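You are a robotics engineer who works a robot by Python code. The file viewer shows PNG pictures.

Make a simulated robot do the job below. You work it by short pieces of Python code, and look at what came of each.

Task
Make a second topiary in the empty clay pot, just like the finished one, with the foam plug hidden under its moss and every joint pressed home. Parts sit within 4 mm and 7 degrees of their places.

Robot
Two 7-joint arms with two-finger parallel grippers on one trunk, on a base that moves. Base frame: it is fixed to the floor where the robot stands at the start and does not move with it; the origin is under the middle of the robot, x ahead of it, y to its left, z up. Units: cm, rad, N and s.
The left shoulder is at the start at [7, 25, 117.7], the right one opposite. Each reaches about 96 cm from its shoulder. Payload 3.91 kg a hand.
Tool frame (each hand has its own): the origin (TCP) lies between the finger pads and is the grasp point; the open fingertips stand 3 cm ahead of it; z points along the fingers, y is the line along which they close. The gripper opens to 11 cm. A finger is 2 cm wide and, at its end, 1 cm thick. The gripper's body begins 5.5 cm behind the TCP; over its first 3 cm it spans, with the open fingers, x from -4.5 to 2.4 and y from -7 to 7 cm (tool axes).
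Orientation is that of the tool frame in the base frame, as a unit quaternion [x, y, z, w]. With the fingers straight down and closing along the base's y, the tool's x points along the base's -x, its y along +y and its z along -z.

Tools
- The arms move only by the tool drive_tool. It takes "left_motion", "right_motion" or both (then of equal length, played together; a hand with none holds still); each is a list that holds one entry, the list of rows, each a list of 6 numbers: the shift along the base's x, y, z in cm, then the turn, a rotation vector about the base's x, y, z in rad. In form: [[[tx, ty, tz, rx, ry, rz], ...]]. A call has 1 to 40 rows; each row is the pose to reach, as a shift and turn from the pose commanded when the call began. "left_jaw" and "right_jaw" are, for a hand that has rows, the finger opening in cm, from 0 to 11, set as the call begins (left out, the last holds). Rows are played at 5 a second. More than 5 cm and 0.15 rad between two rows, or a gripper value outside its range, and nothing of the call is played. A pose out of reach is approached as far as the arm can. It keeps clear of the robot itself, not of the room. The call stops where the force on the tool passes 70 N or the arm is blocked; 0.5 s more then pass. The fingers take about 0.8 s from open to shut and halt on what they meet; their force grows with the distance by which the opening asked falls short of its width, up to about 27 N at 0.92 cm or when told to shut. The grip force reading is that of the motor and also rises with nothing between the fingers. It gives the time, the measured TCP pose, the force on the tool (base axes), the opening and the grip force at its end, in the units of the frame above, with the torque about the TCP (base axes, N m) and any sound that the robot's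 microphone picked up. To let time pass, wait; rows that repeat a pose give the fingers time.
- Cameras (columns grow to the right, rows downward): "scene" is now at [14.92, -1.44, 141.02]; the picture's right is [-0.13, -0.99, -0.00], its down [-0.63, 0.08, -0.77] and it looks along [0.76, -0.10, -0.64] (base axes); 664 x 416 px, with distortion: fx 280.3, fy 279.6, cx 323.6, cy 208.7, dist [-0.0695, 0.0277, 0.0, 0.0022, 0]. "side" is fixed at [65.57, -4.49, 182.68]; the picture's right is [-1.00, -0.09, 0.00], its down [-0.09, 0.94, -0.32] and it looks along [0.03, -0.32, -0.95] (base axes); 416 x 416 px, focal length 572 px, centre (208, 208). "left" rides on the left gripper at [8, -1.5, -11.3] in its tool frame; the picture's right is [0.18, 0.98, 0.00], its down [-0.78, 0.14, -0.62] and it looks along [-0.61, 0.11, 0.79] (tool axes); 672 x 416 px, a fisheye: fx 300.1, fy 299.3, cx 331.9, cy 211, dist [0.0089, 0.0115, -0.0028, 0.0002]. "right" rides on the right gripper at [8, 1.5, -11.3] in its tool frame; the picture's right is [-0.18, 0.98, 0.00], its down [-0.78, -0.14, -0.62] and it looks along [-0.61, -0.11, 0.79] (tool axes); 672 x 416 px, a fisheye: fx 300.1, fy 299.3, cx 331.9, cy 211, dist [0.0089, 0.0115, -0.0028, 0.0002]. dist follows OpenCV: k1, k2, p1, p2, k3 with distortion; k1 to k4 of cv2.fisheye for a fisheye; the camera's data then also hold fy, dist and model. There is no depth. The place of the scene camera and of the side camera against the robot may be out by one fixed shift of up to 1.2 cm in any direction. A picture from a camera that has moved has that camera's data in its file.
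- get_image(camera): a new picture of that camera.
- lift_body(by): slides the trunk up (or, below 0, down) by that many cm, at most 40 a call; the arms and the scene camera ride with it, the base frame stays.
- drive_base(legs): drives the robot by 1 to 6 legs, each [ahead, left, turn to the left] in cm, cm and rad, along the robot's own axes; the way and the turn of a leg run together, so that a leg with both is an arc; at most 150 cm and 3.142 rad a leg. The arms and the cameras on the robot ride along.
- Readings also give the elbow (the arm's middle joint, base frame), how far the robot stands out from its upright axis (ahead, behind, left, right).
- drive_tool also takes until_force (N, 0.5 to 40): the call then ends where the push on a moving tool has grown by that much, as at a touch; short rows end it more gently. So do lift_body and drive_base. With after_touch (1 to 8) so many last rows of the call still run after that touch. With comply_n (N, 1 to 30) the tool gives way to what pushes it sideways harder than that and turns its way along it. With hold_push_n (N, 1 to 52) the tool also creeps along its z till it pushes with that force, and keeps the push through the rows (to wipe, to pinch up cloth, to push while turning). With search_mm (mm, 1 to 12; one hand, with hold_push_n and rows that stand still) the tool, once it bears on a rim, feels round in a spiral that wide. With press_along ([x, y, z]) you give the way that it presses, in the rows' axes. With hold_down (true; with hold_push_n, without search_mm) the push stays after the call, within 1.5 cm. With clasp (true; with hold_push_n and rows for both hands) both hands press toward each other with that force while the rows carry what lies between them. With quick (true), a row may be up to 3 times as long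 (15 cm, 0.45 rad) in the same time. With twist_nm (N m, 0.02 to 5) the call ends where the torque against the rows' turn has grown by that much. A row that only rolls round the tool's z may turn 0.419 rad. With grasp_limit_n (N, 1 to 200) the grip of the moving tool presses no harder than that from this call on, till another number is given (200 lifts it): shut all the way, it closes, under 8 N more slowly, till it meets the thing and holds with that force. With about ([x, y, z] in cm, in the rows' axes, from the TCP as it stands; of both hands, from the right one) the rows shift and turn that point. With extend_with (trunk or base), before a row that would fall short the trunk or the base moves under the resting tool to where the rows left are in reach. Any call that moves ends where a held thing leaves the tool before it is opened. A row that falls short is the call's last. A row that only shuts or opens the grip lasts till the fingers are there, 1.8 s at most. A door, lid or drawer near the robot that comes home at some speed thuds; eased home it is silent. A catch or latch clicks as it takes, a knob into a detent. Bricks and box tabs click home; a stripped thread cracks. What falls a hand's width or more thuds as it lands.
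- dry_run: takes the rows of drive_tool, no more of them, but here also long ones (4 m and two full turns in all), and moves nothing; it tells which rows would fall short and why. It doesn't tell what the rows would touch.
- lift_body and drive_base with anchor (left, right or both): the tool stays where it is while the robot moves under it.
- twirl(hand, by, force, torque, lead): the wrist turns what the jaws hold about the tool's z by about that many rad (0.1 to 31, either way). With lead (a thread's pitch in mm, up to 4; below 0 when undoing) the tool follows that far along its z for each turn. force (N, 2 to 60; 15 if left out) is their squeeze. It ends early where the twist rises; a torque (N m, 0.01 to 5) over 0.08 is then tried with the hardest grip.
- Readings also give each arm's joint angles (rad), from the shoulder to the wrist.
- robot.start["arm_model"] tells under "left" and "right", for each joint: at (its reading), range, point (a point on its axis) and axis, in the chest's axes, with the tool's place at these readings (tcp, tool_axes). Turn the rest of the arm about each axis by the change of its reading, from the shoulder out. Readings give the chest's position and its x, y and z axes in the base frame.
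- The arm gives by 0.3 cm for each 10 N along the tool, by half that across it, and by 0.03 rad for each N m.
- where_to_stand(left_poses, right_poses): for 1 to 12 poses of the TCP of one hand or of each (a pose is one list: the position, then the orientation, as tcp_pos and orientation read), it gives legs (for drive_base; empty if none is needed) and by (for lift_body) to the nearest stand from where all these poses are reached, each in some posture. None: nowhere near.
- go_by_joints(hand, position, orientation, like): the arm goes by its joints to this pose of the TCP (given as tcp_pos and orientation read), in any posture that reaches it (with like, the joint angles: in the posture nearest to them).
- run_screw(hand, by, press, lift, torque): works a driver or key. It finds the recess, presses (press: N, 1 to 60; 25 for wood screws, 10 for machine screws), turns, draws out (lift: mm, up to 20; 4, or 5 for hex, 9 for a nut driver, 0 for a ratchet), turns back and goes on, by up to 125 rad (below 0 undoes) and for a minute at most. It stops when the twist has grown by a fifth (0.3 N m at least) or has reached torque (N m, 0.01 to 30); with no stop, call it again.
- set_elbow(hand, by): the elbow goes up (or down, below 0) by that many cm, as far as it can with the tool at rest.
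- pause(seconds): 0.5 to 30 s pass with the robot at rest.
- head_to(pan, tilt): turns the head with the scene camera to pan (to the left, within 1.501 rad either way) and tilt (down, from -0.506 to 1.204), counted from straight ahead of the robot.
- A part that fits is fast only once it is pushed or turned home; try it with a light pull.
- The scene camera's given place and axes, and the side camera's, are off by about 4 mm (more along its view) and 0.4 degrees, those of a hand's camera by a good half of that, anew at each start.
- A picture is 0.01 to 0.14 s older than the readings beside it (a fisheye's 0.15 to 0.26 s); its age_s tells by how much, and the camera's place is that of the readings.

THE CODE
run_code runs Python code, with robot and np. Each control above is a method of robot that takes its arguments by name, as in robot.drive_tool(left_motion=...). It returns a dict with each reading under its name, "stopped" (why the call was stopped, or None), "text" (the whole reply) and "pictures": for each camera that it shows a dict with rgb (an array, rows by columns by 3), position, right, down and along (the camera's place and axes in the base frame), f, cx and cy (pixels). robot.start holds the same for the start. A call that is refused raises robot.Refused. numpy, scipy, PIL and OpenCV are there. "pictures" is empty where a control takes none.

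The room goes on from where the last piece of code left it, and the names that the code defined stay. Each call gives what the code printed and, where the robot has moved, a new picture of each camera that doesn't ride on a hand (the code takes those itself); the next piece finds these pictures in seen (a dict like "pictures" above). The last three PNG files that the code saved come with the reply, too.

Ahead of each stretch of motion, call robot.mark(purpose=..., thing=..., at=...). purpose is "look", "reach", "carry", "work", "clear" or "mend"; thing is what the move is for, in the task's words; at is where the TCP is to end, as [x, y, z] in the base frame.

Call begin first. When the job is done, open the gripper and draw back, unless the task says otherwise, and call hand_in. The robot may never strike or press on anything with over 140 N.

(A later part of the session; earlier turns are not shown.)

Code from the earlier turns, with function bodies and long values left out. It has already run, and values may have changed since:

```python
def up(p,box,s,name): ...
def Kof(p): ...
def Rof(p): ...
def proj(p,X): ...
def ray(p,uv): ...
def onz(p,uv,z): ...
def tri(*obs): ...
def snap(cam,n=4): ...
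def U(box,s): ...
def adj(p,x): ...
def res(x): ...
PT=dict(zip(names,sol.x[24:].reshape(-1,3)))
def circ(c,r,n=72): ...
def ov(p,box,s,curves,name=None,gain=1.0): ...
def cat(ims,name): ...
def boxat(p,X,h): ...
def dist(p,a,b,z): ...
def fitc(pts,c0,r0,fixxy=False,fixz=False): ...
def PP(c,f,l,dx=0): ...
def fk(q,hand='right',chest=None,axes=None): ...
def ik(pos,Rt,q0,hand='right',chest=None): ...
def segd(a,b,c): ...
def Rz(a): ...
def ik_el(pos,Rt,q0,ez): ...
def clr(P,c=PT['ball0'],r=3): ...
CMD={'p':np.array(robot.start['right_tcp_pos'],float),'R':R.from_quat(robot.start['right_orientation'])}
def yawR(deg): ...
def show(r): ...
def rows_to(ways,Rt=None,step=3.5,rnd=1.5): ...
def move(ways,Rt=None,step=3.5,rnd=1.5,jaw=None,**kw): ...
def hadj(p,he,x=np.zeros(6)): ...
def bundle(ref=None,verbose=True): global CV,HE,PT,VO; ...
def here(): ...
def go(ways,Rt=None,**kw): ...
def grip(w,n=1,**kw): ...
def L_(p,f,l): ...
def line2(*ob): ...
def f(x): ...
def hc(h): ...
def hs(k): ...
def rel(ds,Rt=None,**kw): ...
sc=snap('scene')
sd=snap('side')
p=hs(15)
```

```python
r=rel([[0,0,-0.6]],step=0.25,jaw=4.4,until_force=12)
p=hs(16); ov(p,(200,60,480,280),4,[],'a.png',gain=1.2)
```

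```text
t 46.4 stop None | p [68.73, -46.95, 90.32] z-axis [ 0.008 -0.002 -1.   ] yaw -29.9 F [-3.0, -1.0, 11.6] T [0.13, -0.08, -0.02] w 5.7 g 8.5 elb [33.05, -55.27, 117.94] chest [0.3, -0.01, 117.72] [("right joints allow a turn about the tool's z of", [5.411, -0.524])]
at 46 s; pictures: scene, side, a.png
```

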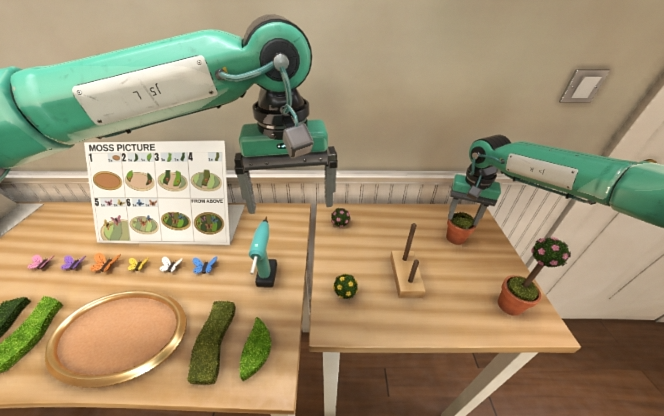

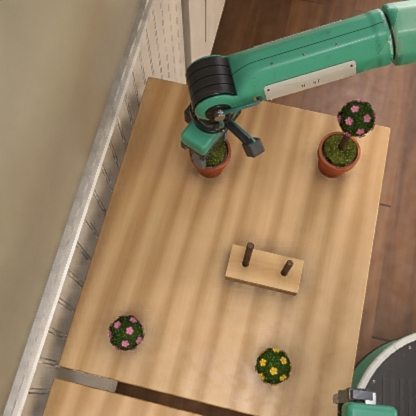

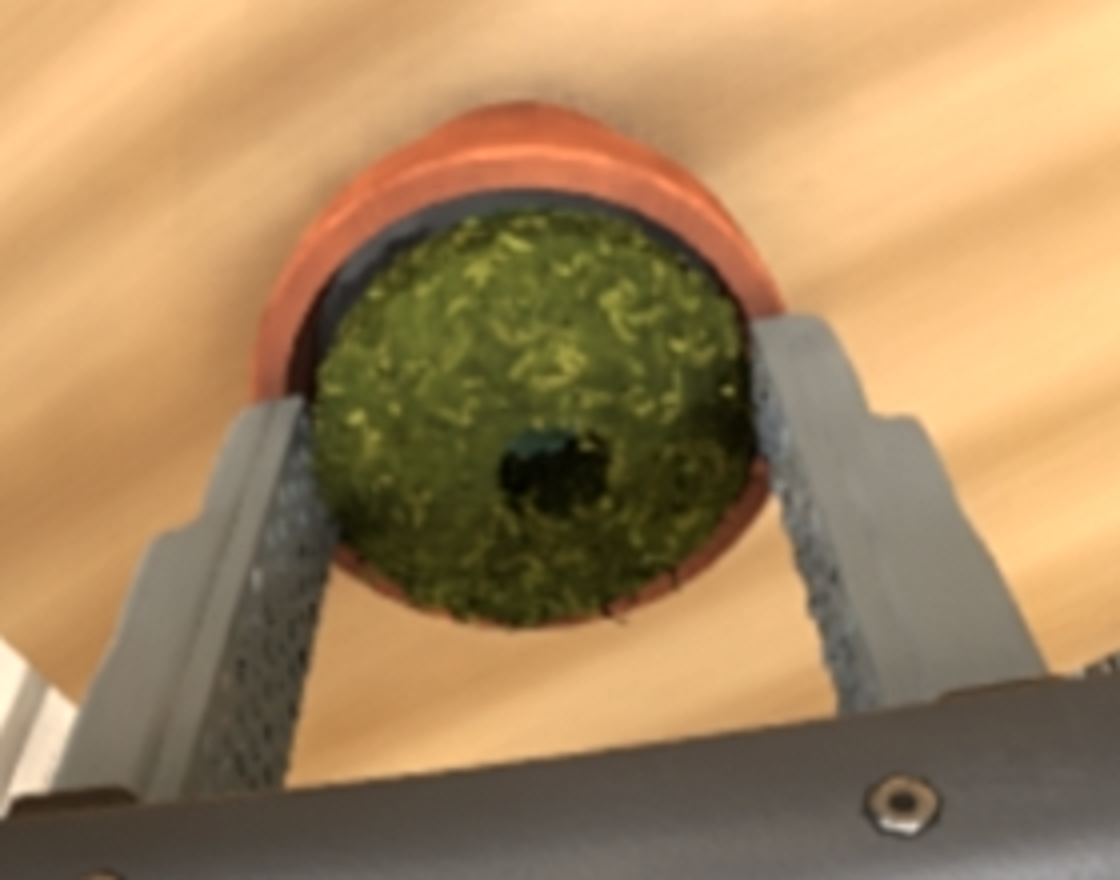

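```python
robot.mark(purpose='mend',thing='moss',at=[68.75,-47.2,90.4])
print(CMD['p'])
r=move([[68.93,-47.22,90.25]],step=0.5)
p=hs(17); ov(p,(200,60,480,280),5,[],'a.png',gain=1.2)
sc=snap('scene'); sd=snap('side')
cat([ov(sc,(430,190,495,255),10,[]),ov(sd,(178,120,243,185),10,[])],'b.png')
```

```text
[ 68.99 -47.13  89.6 ]
t 47.0 stop None | p [68.73, -46.98, 90.34] z-axis [ 0.004 -0.001 -1.   ] yaw -29.7 F [-0.1, 1.1, 2.5] T [0.04, -0.04, -0.01] w 5.7 g 8.3 elb [33.04, -55.45, 118.15] chest [0.49, -0.1, 117.66] [("right joints allow a turn about the tool's z of", [5.411, -0.524])]
at 47 s; pictures: scene, side, a.png, b.png
```

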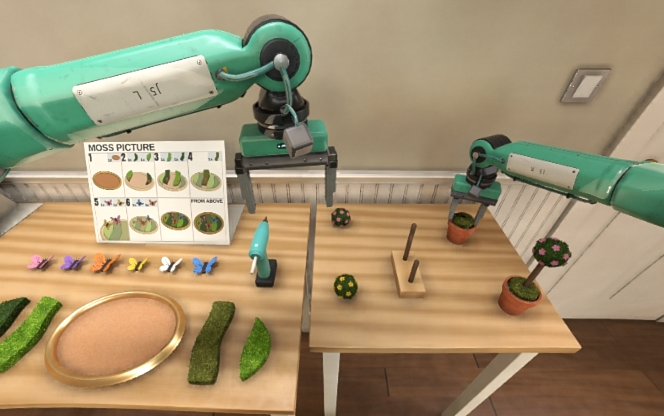

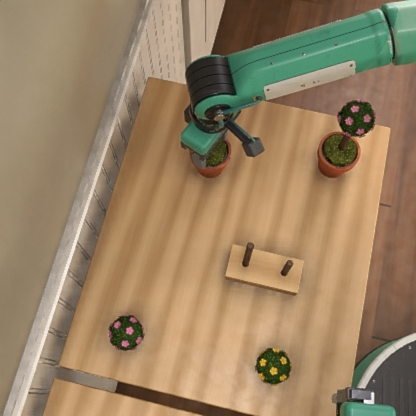

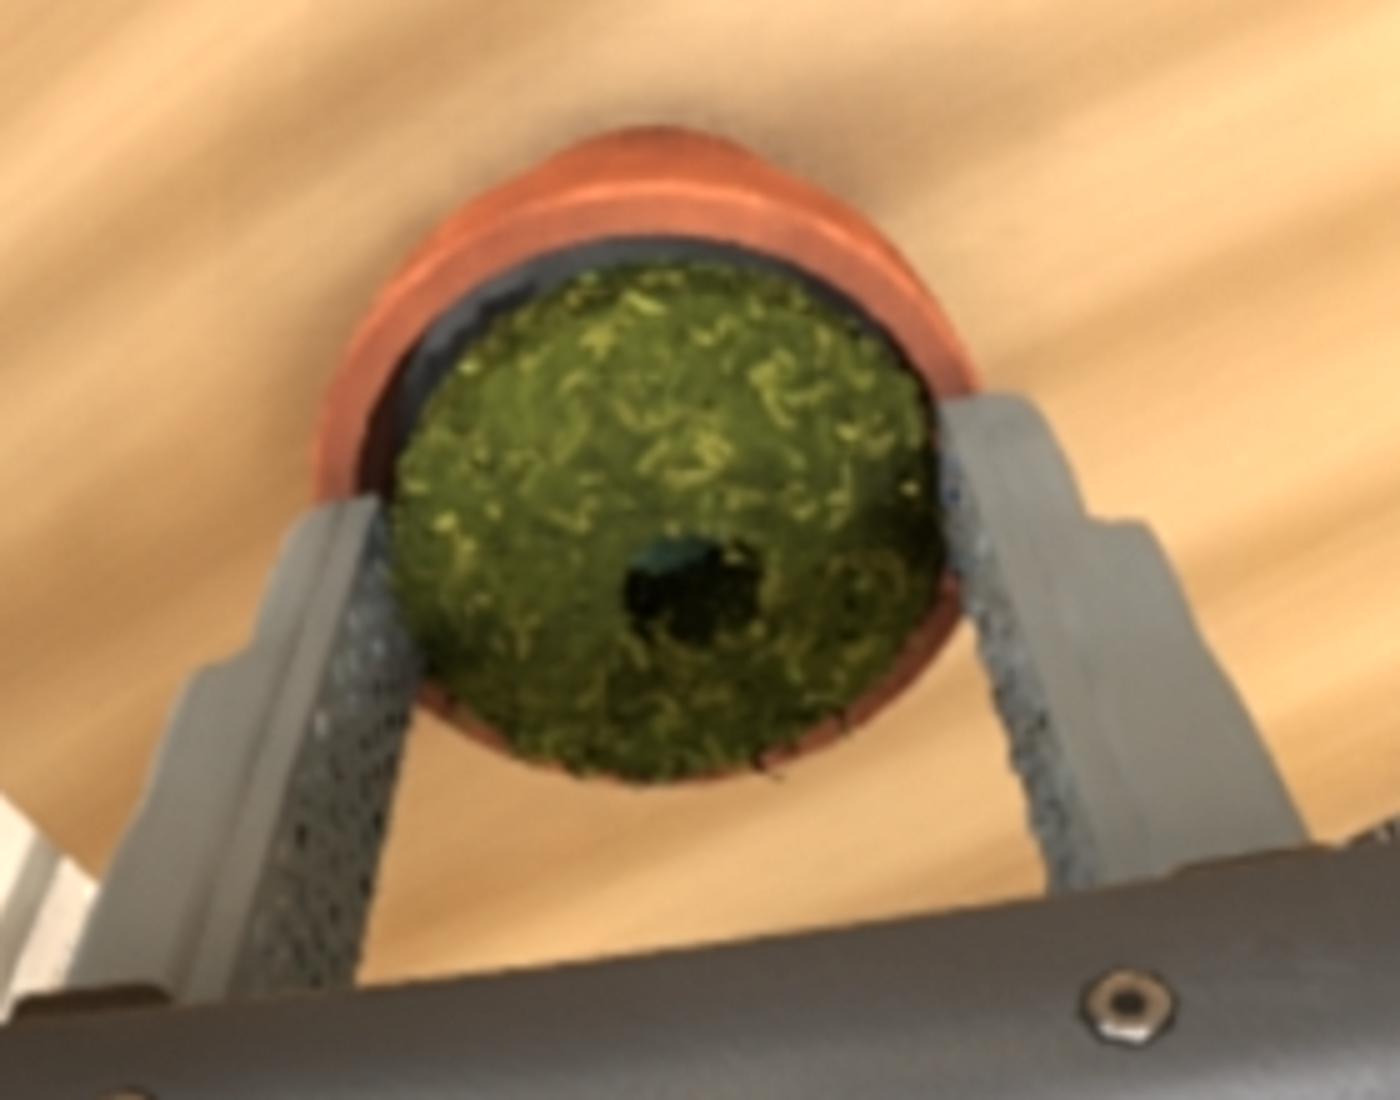

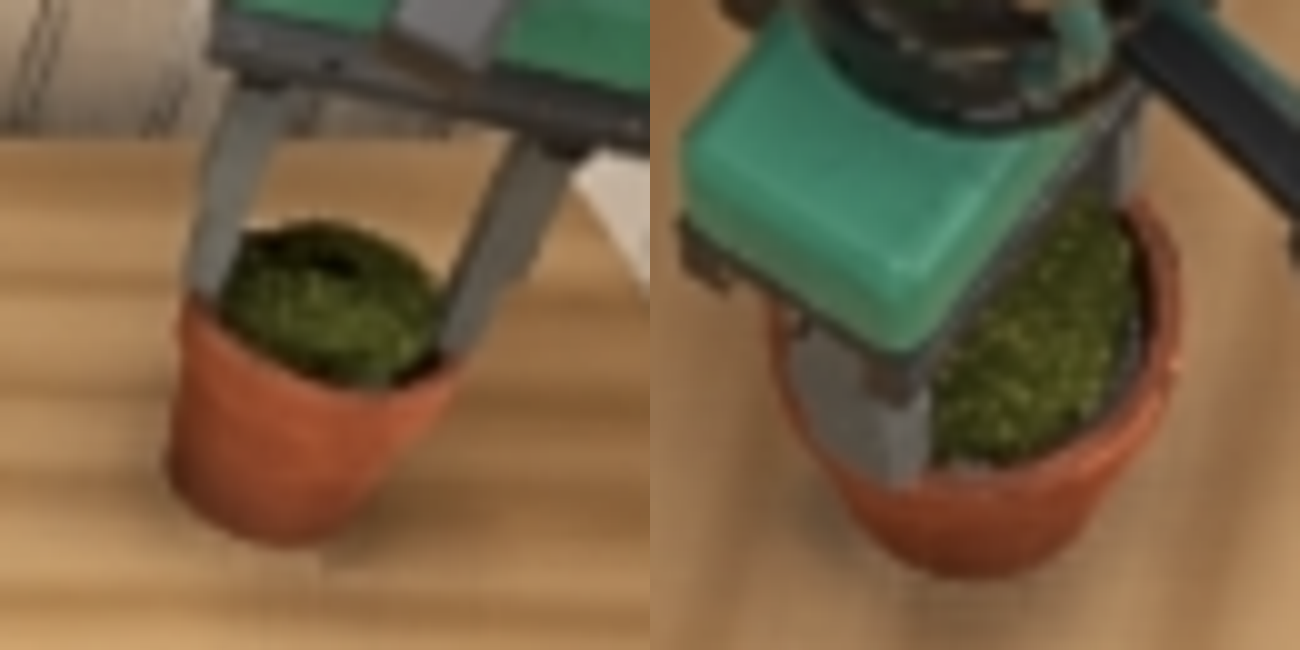

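```python
r=rel([[-0.09,-0.16,0.12]],step=0.5)
r=grip(6.6,grasp_limit_n=200)
p=hs(18); ov(p,(200,60,480,280),5,[],'a.png',gain=1.2)
sc=snap('scene'); sd=snap('side')
cat([ov(sc,(430,190,495,255),10,[]),ov(sd,(178,120,243,185),10,[])],'b.png')
```

```text
t 48.2 stop None | p [68.74, -47.15, 90.84] z-axis [-0.001  0.002 -1.   ] yaw -30.1 F [-1.4, 1.8, 5.6] T [0.17, -0.03, 0.03] w 5.3 g 7.8 elb [33.27, -55.37, 118.04] chest [0.39, -0.1, 117.57] [("right joints allow a turn about the tool's z of", [5.411, -0.524])]
t 49.3 stop None | p [68.75, -47.12, 90.79] z-axis [-0.     0.006 -1.   ] yaw -30.0 F [-0.3, 0.6, -0.5] T [-0.04, -0.04, 0.01] w 6.55 g 0.0 elb [33.07, -55.55, 117.93] chest [0.42, -0.19, 117.62] [('left_mean force', [-0.02, -0.14, -0.05]), ('right_mean force', [-0.23, -0.25, 0.9]), ("right joints allow a turn about the tool's z of", [5.411, -0.524])]
at 49 s; pictures: scene, side, a.png, b.png
```

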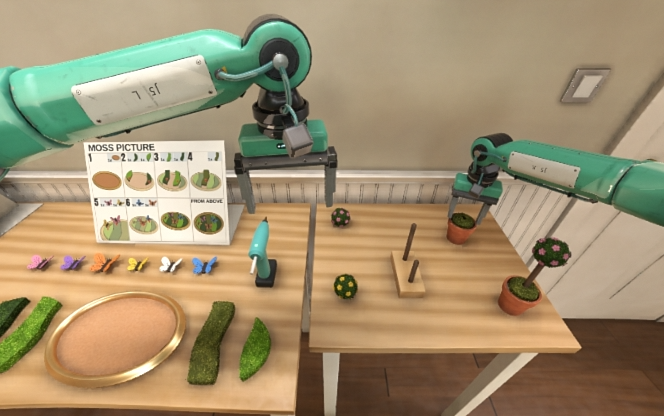

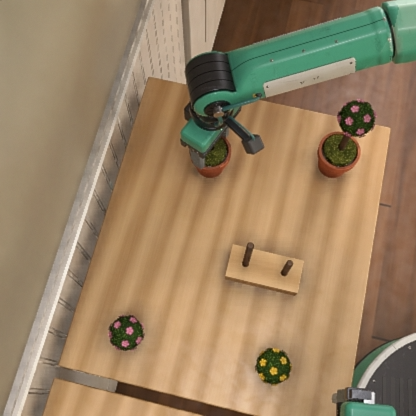

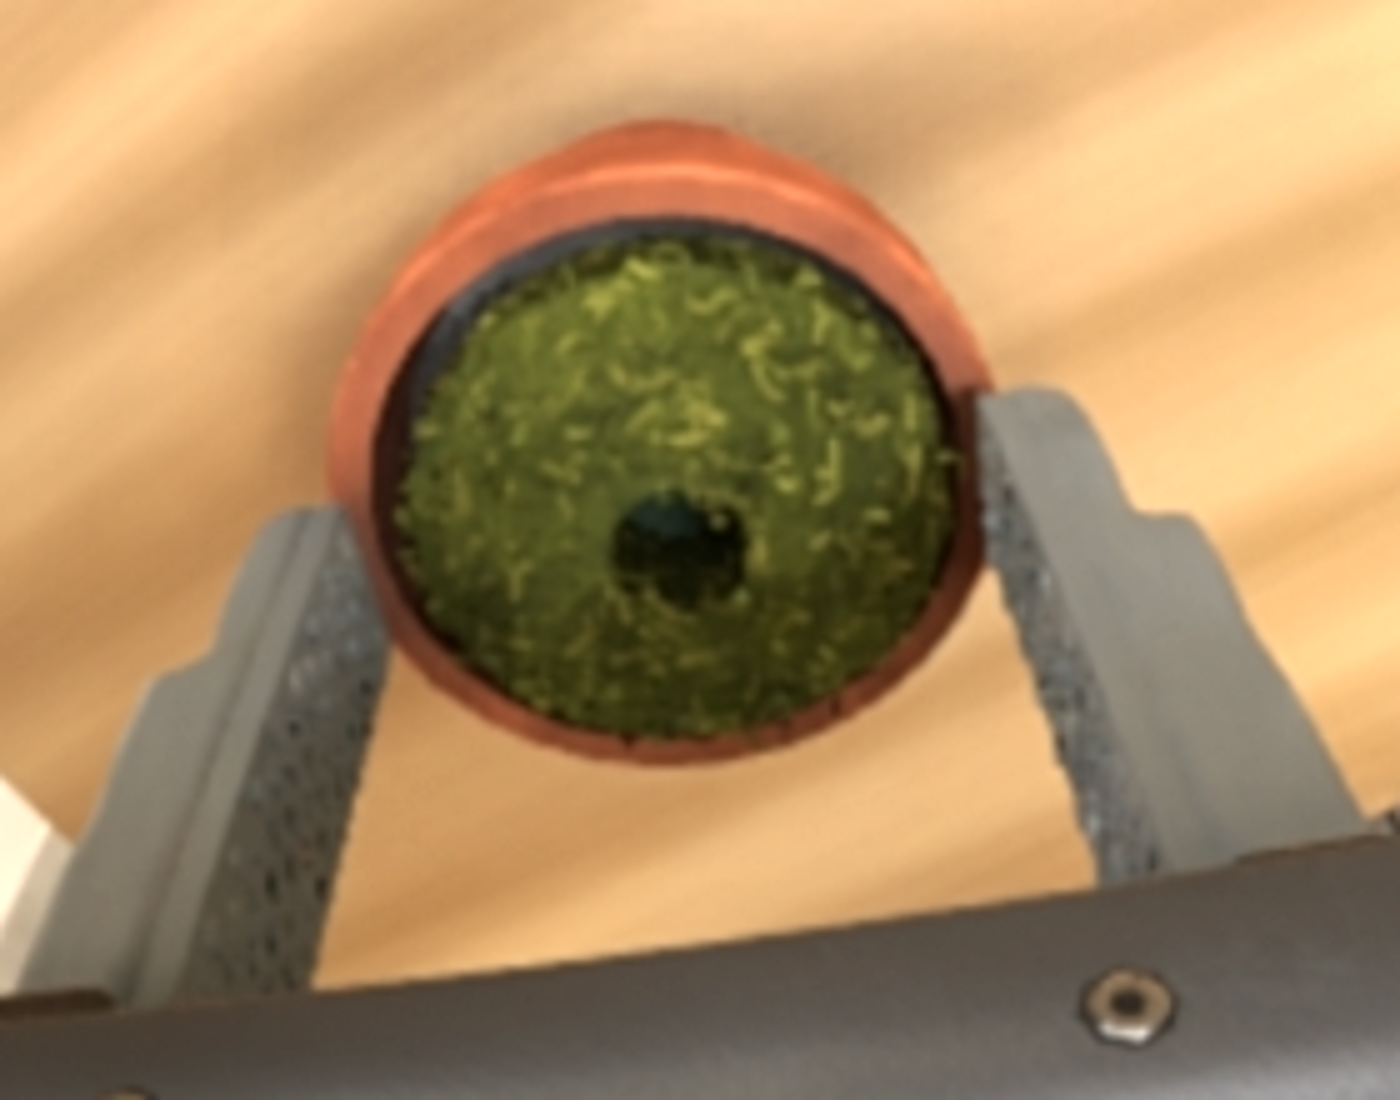

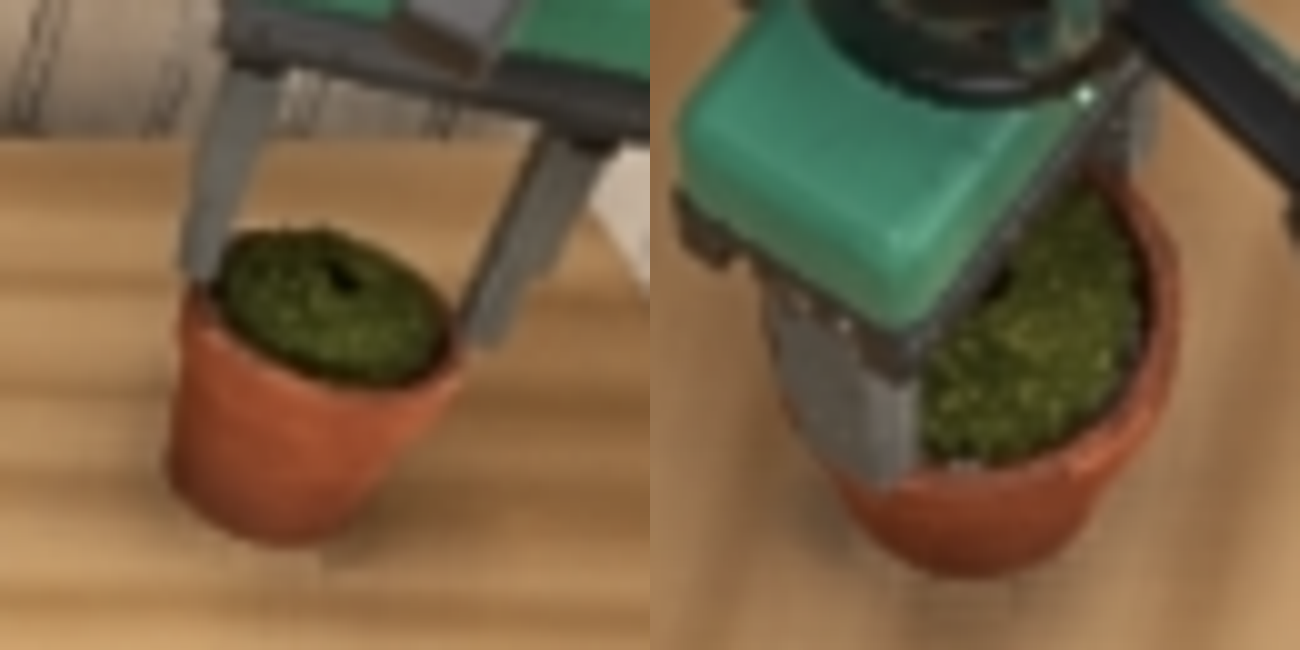

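```python
robot.mark(purpose='work',thing='moss',at=[68.8,-47.2,91.4])
r=move([[68.95,-47.25,92.3]],step=2)
r=grip(1.3)
r=rel([[0,0,-2.3]],step=0.35,until_force=26)
p=hs(19); ov(p,(200,60,480,280),4,[],'a.png',gain=1.2)
```

```text
t 50.0 stop None | p [68.63, -47.05, 92.28] z-axis [-0.001 -0.004 -1.   ] yaw -29.9 F [0.3, 0.4, 0.6] T [-0.01, 0.02, 0.0] w 6.55 g 0.0 elb [33.21, -55.6, 118.48] chest [0.42, -0.19, 117.62] [("right joints allow a turn about the tool's z of", [5.236, -0.524])]
t 50.8 stop None | p [68.79, -47.27, 92.25] z-axis [-0.004 -0.001 -1.   ] yaw -30.0 F [0.2, 0.0, -0.2] T [-0.02, -0.03, 0.01] w 1.36 g 0.1 elb [32.86, -55.41, 118.39] chest [0.43, -0.2, 117.62] [('left_mean force', [0.04, -0.29, 0.07]), ('right_mean force', [0.22, -0.19, 0.01]), ("right joints allow a turn about the tool's z of", [5.236, -0.524])]
t 52.9 stop None | p [68.78, -47.23, 91.19] z-axis [ 0.01  -0.003 -1.   ] yaw -30.0 F [1.4, -3.5, 22.1] T [-0.12, -0.06, 0.04] w 1.36 g 0.0 elb [33.13, -55.29, 118.14] chest [0.22, -0.05, 117.83] [("right joints allow a turn about the tool's z of", [5.236, -0.524])]
at 53 s; pictures: scene, side, a.png
```

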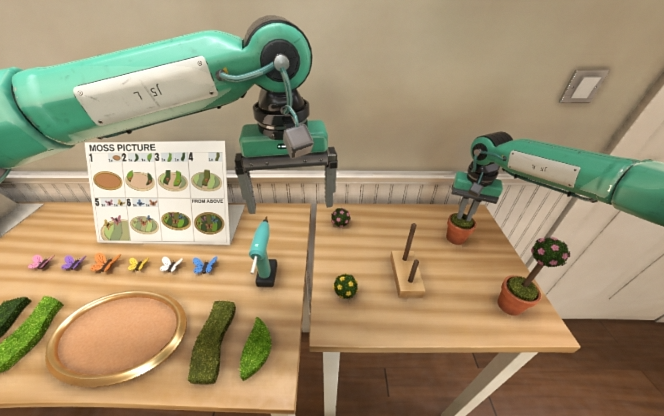

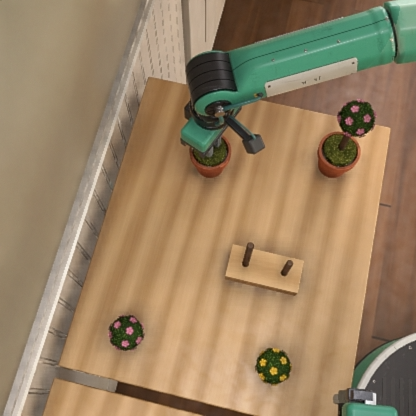

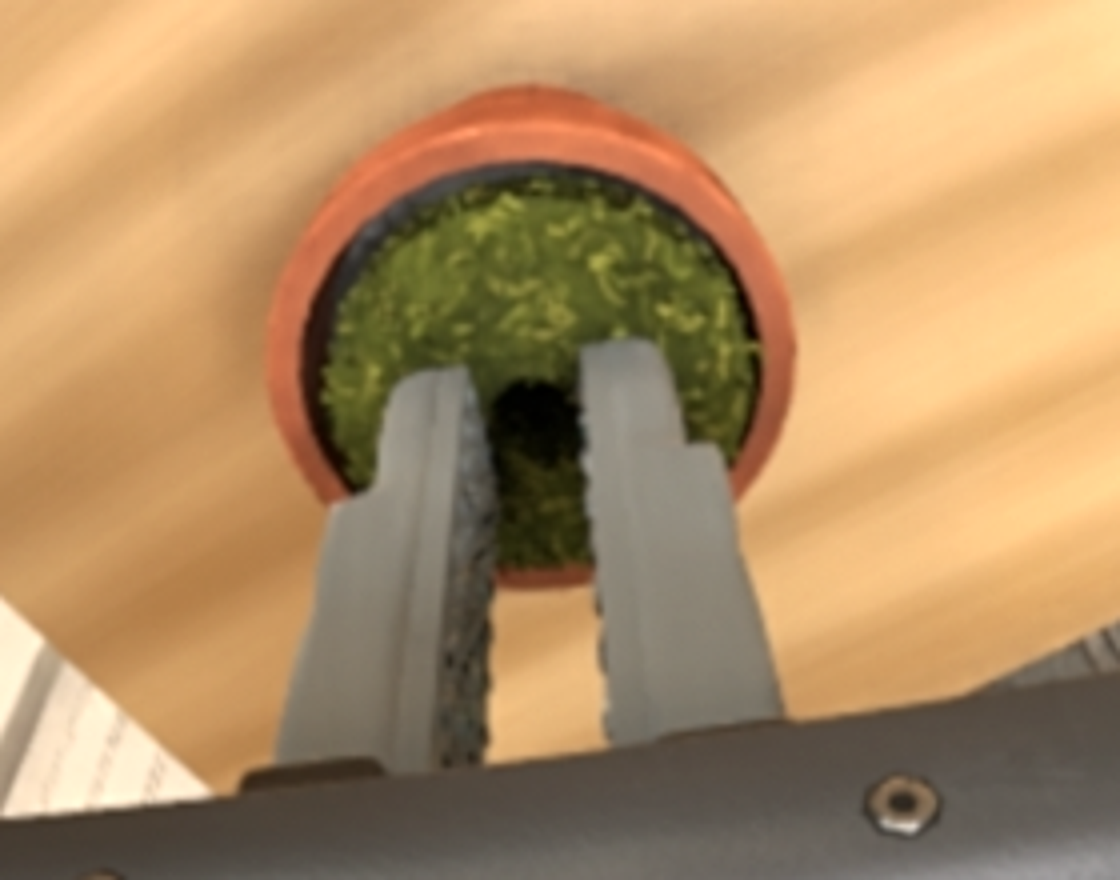

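```python
robot.mark(purpose='clear',thing='moss',at=[68.8,-47.2,94])
r=rel([[0,0,3.7]],step=2.5)
robot.mark(purpose='reach',thing='long stem',at=[60.75,-27.7,92])
r=move([[68,-45,101.5],[61.5,-29,102.5],[60.9,-27.8,99.8]],jaw=4,rnd=1.5)
p=hs(20)
def cyl(c0,c1,r): return [circ(c0,r,30),circ(c1,r,30)]
ov(p,(200,30,480,250),5,cyl(PT['longtop'],PT['longbase'],.6),'a.png',gain=1.1)
sd=snap('side'); sc=snap('scene')
cat([ov(sc,(430,190,495,255),10,[]),ov(sd,(178,120,243,185),10,[])],'b.png')
```

```text
t 53.9 stop None | p [68.71, -47.04, 93.81] z-axis [ 0.  0. -1.] yaw -30.0 F [0.5, 0.4, 0.1] T [0.02, 0.01, 0.04] w 1.36 g 0.1 elb [32.62, -56.17, 119.01] chest [0.52, -0.18, 117.56] [("right joints allow a turn about the tool's z of", [5.236, -0.524])]
t 56.5 stop None | p [60.84, -27.64, 100.07] z-axis [-0.001 -0.002 -1.   ] yaw -30.0 F [1.1, 0.4, 0.3] T [0.0, 0.0, -0.02] w 4.01 g 0.0 elb [34.12, -53.71, 122.4] chest [0.56, -0.11, 117.56] [("right joints allow a turn about the tool's z of", [4.712, -1.222])]
at 57 s; pictures: scene, side, a.png, b.png
```

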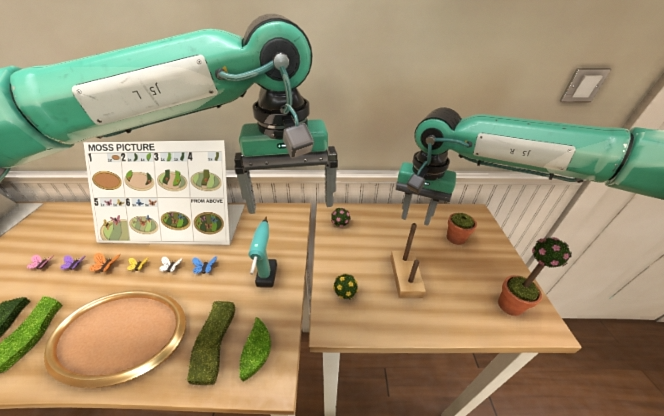

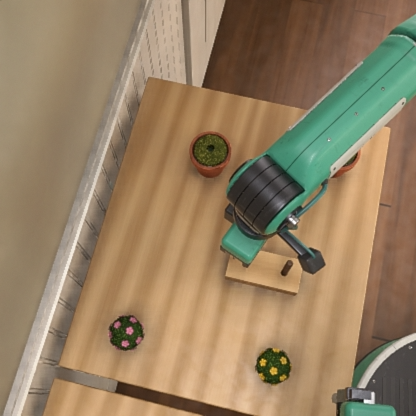

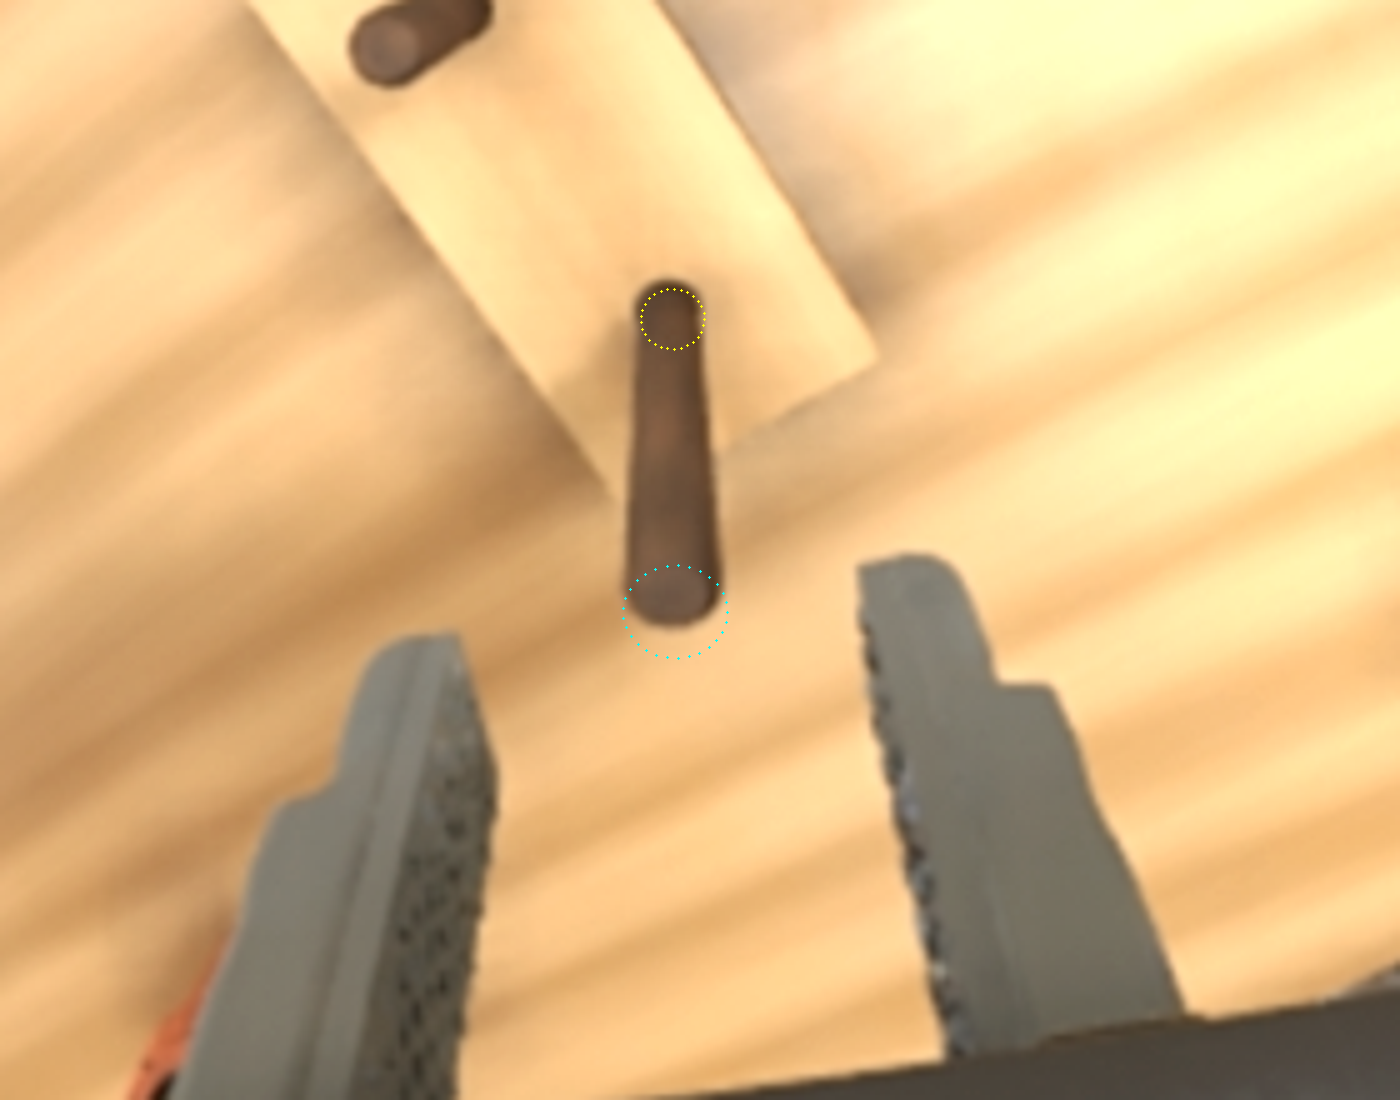

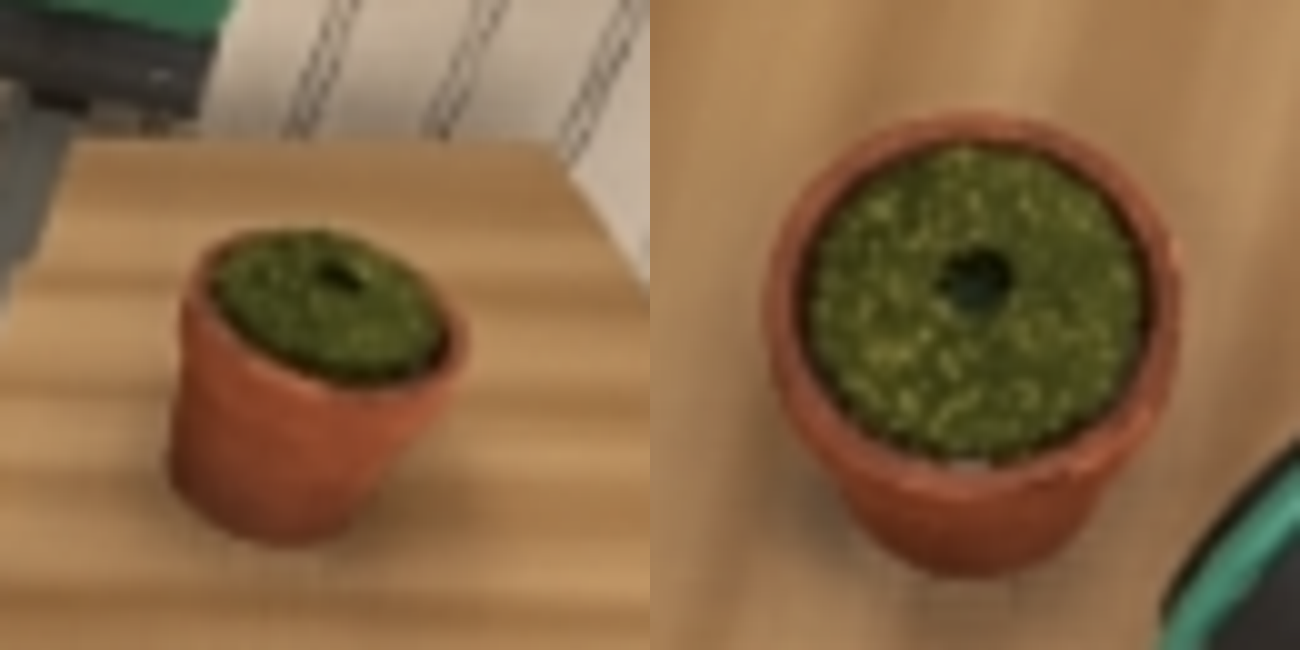

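```python
a2=U((200,30),5)
t_=onz(p,a2(673,598),95.6); b_=onz(p,a2(670,310),83.1); print(t_,b_,here())
d=(t_+b_)/2-here(); print(d)
r=rel([[d[0],d[1],-2],[d[0],d[1],-7.5]],step=2.5,rnd=.5)
p=hs(21); ov(p,(200,60,480,280),5,cyl(t_,b_,.6)+[np.linspace(here(),here()+[0,0,-9.4],40)],'a.png')
```

```text
[ 60.70334819 -27.49054579  95.6       ] [ 60.73989888 -27.49449692  83.1       ] [ 60.84 -27.64 100.07]
[ -0.11837647   0.14747865 -10.72      ]
t 57.8 stop None | p [60.56, -27.31, 92.4] z-axis [-0.001 -0.002 -1.   ] yaw -30.0 F [0.1, -0.9, 0.3] T [0.02, -0.01, 0.02] w 4.01 g 0.0 elb [35.31, -53.7, 119.56] chest [0.55, -0.22, 117.81] [("right joints allow a turn about the tool's z of", [4.712, -1.222])]
at 58 s; pictures: scene, side, a.png
```

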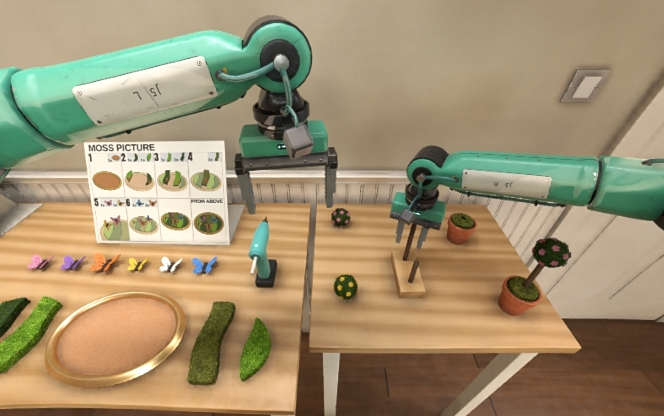

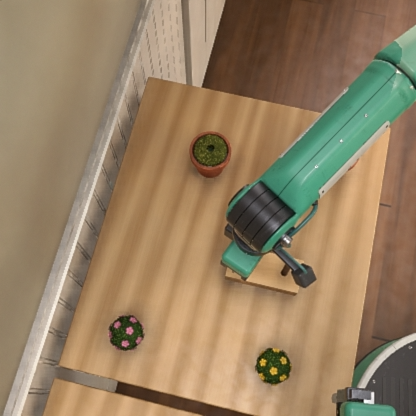

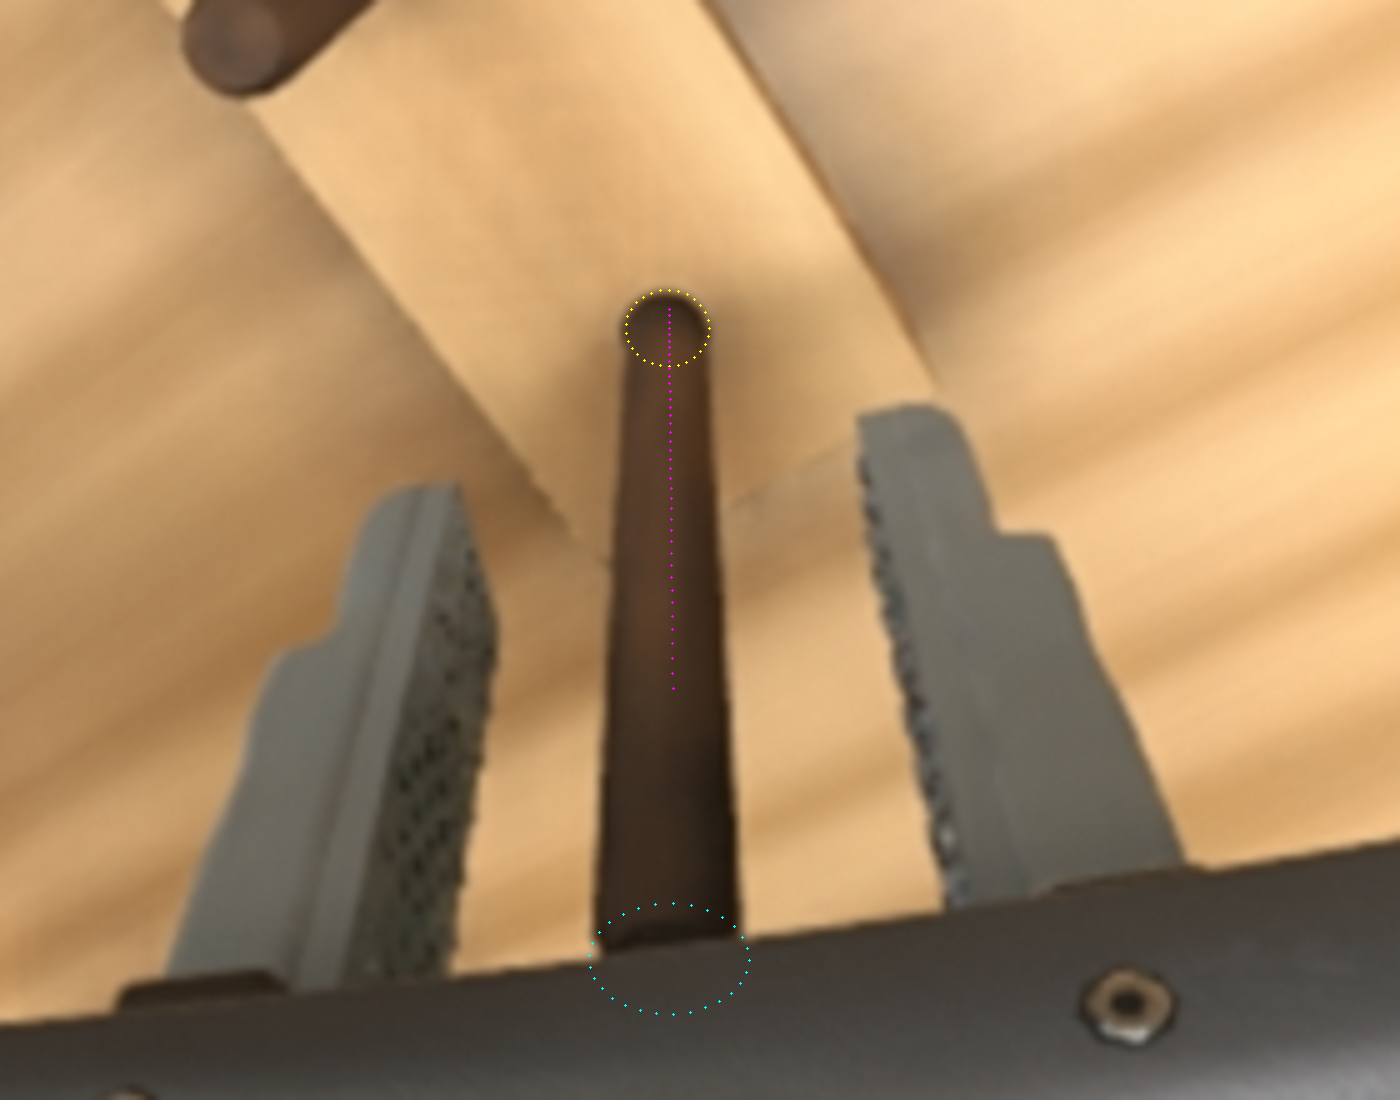

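```python
r=grip(0,grasp_limit_n=200)
p=hs(22); i1=ov(p,(270,60,400,280),4,[])
robot.mark(purpose='carry',thing='long stem',at=[68.7,-47.1,96.5])
r=rel([[0,0,4.5]],step=1.5,until_force=10)
p=hs(23); cat([i1,ov(p,(270,60,400,280),4,[])],'a.png')
sc=snap('scene'); lf=snap('left')
cat([ov(sc,(375,200,455,305),8,[]),ov(lf,(80,40,200,180),6,[])],'b.png')
```

```text
t 58.5 stop None | p [60.48, -27.39, 92.5] z-axis [-0.002  0.001 -1.   ] yaw -30.0 F [0.3, -0.3, 0.4] T [0.0, 0.01, -0.01] w 1.1 g 27.0 elb [35.31, -53.7, 119.56] chest [0.53, -0.22, 117.81] [('left_mean force', [0.31, -0.21, -0.13]), ('right_mean force', [-0.21, -0.34, -0.15]), ("right joints allow a turn about the tool's z of", [4.712, -1.222])]
t 60.7 stop None | p [60.61, -27.44, 97.0] z-axis [-0.001  0.002 -1.   ] yaw -30.0 F [0.2, -0.2, -0.6] T [0.0, -0.02, -0.03] w 1.1 g 26.9 elb [34.77, -53.8, 121.25] chest [0.53, -0.22, 117.81] [("right joints allow a turn about the tool's z of", [4.712, -1.222])]
at 61 s; pictures: scene, side, a.png, b.png
```

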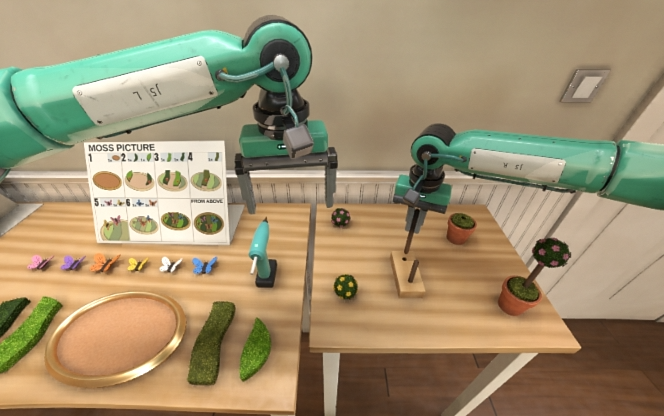

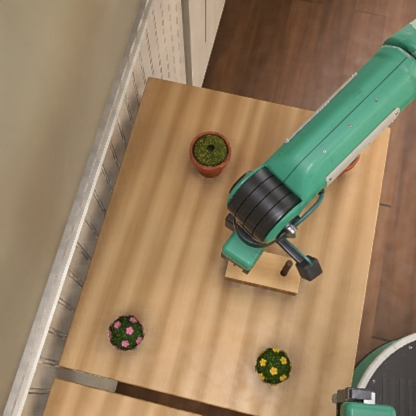

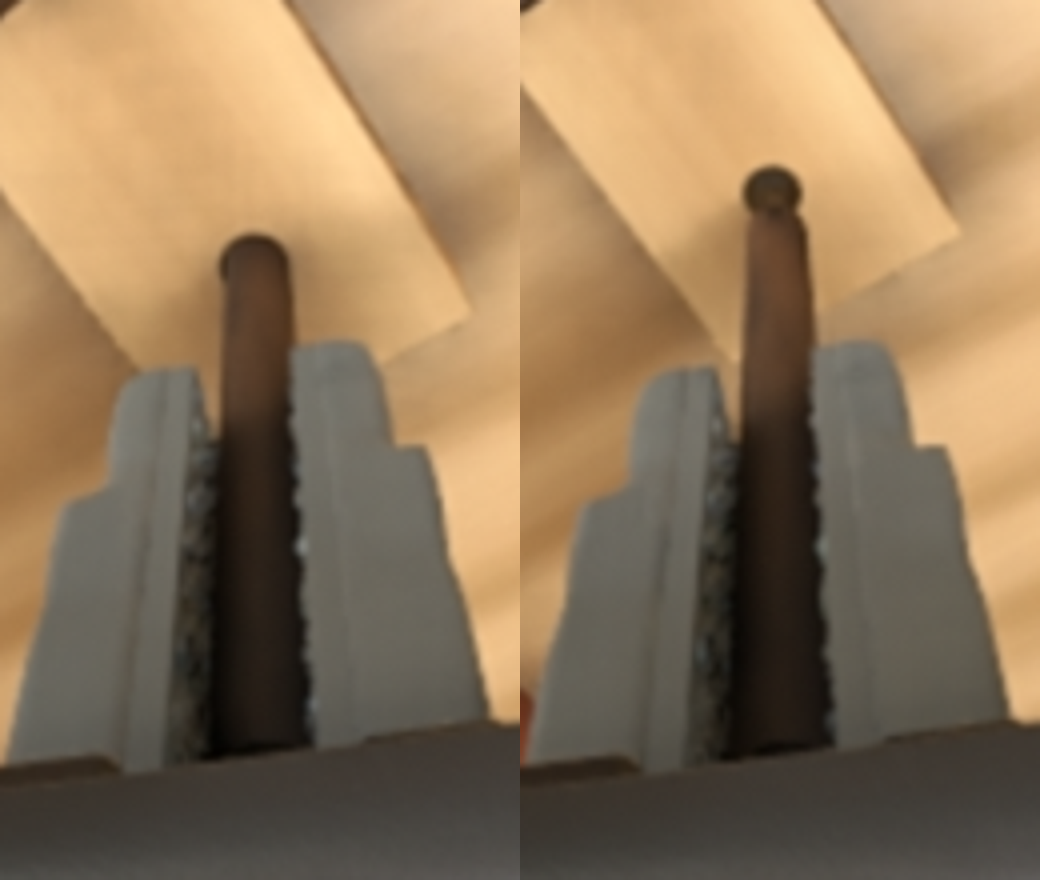

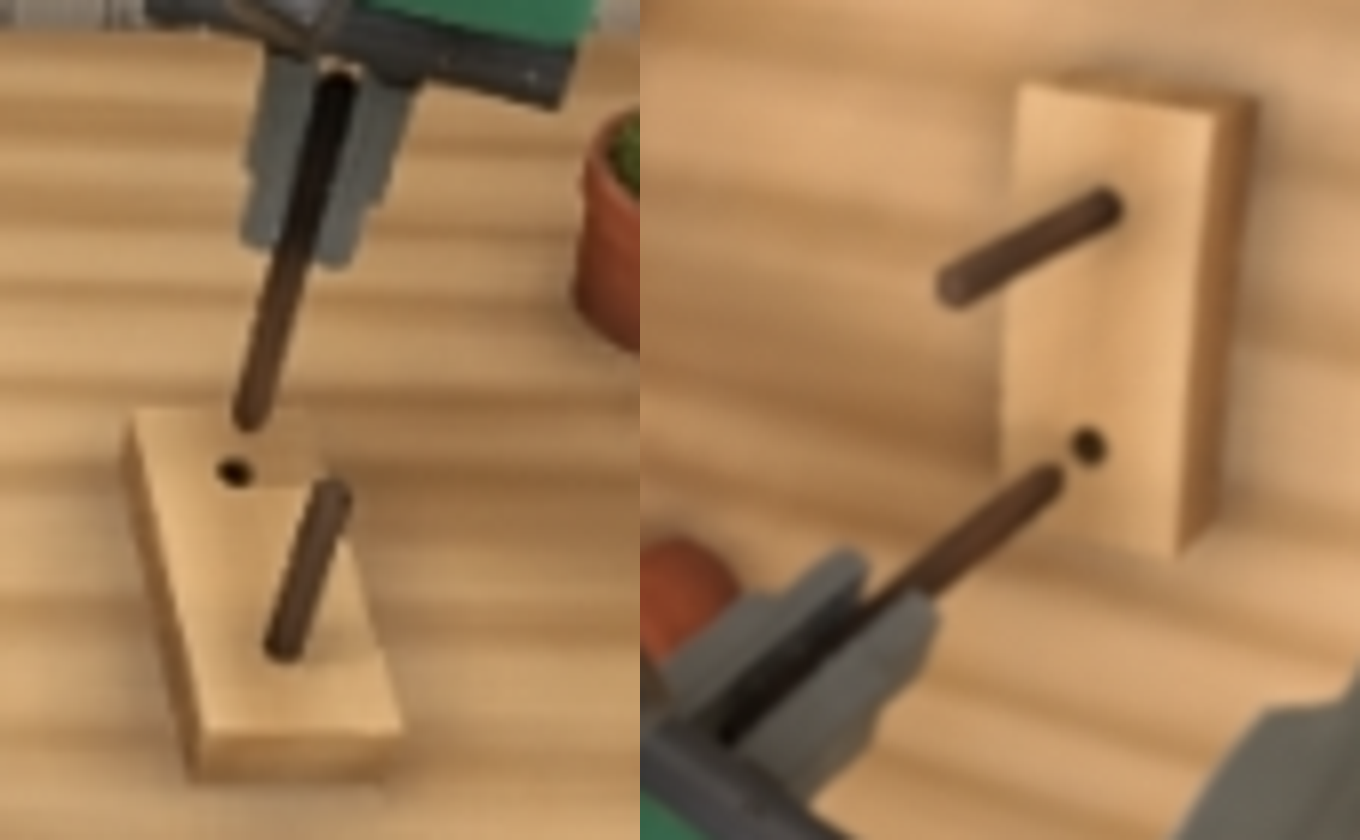

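```python
r=move([CMD['p']+[0.5,-1.2,6.5],[68.8,-47.1,104.3],[68.8,-47.1,101.5]],rnd=1.5)
p=hs(24)
ov(p,(280,60,390,170),11,[],'a.png',gain=1.3)
sc=snap('scene',6); lf=snap('left',6); sd=snap('side',6)
cat([ov(sc,(440,170,500,250),8,[]),ov(lf,(30,120,100,200),8,[])],'b.png')
ov(sd,(178,100,243,185),10,[],'c.png',gain=1.3)
```

```text
t 63.4 stop None | p [68.45, -46.88, 101.95] z-axis [-0.002  0.001 -1.   ] yaw -30.0 F [-0.1, 0.1, -0.1] T [-0.03, -0.02, 0.0] w 1.1 g 27.2 elb [32.27, -55.96, 121.66] chest [0.5, -0.15, 117.76] [("right joints allow a turn about the tool's z of", [5.236, -0.698])]
at 63 s; pictures: scene, side, a.png, b.png, c.png
```

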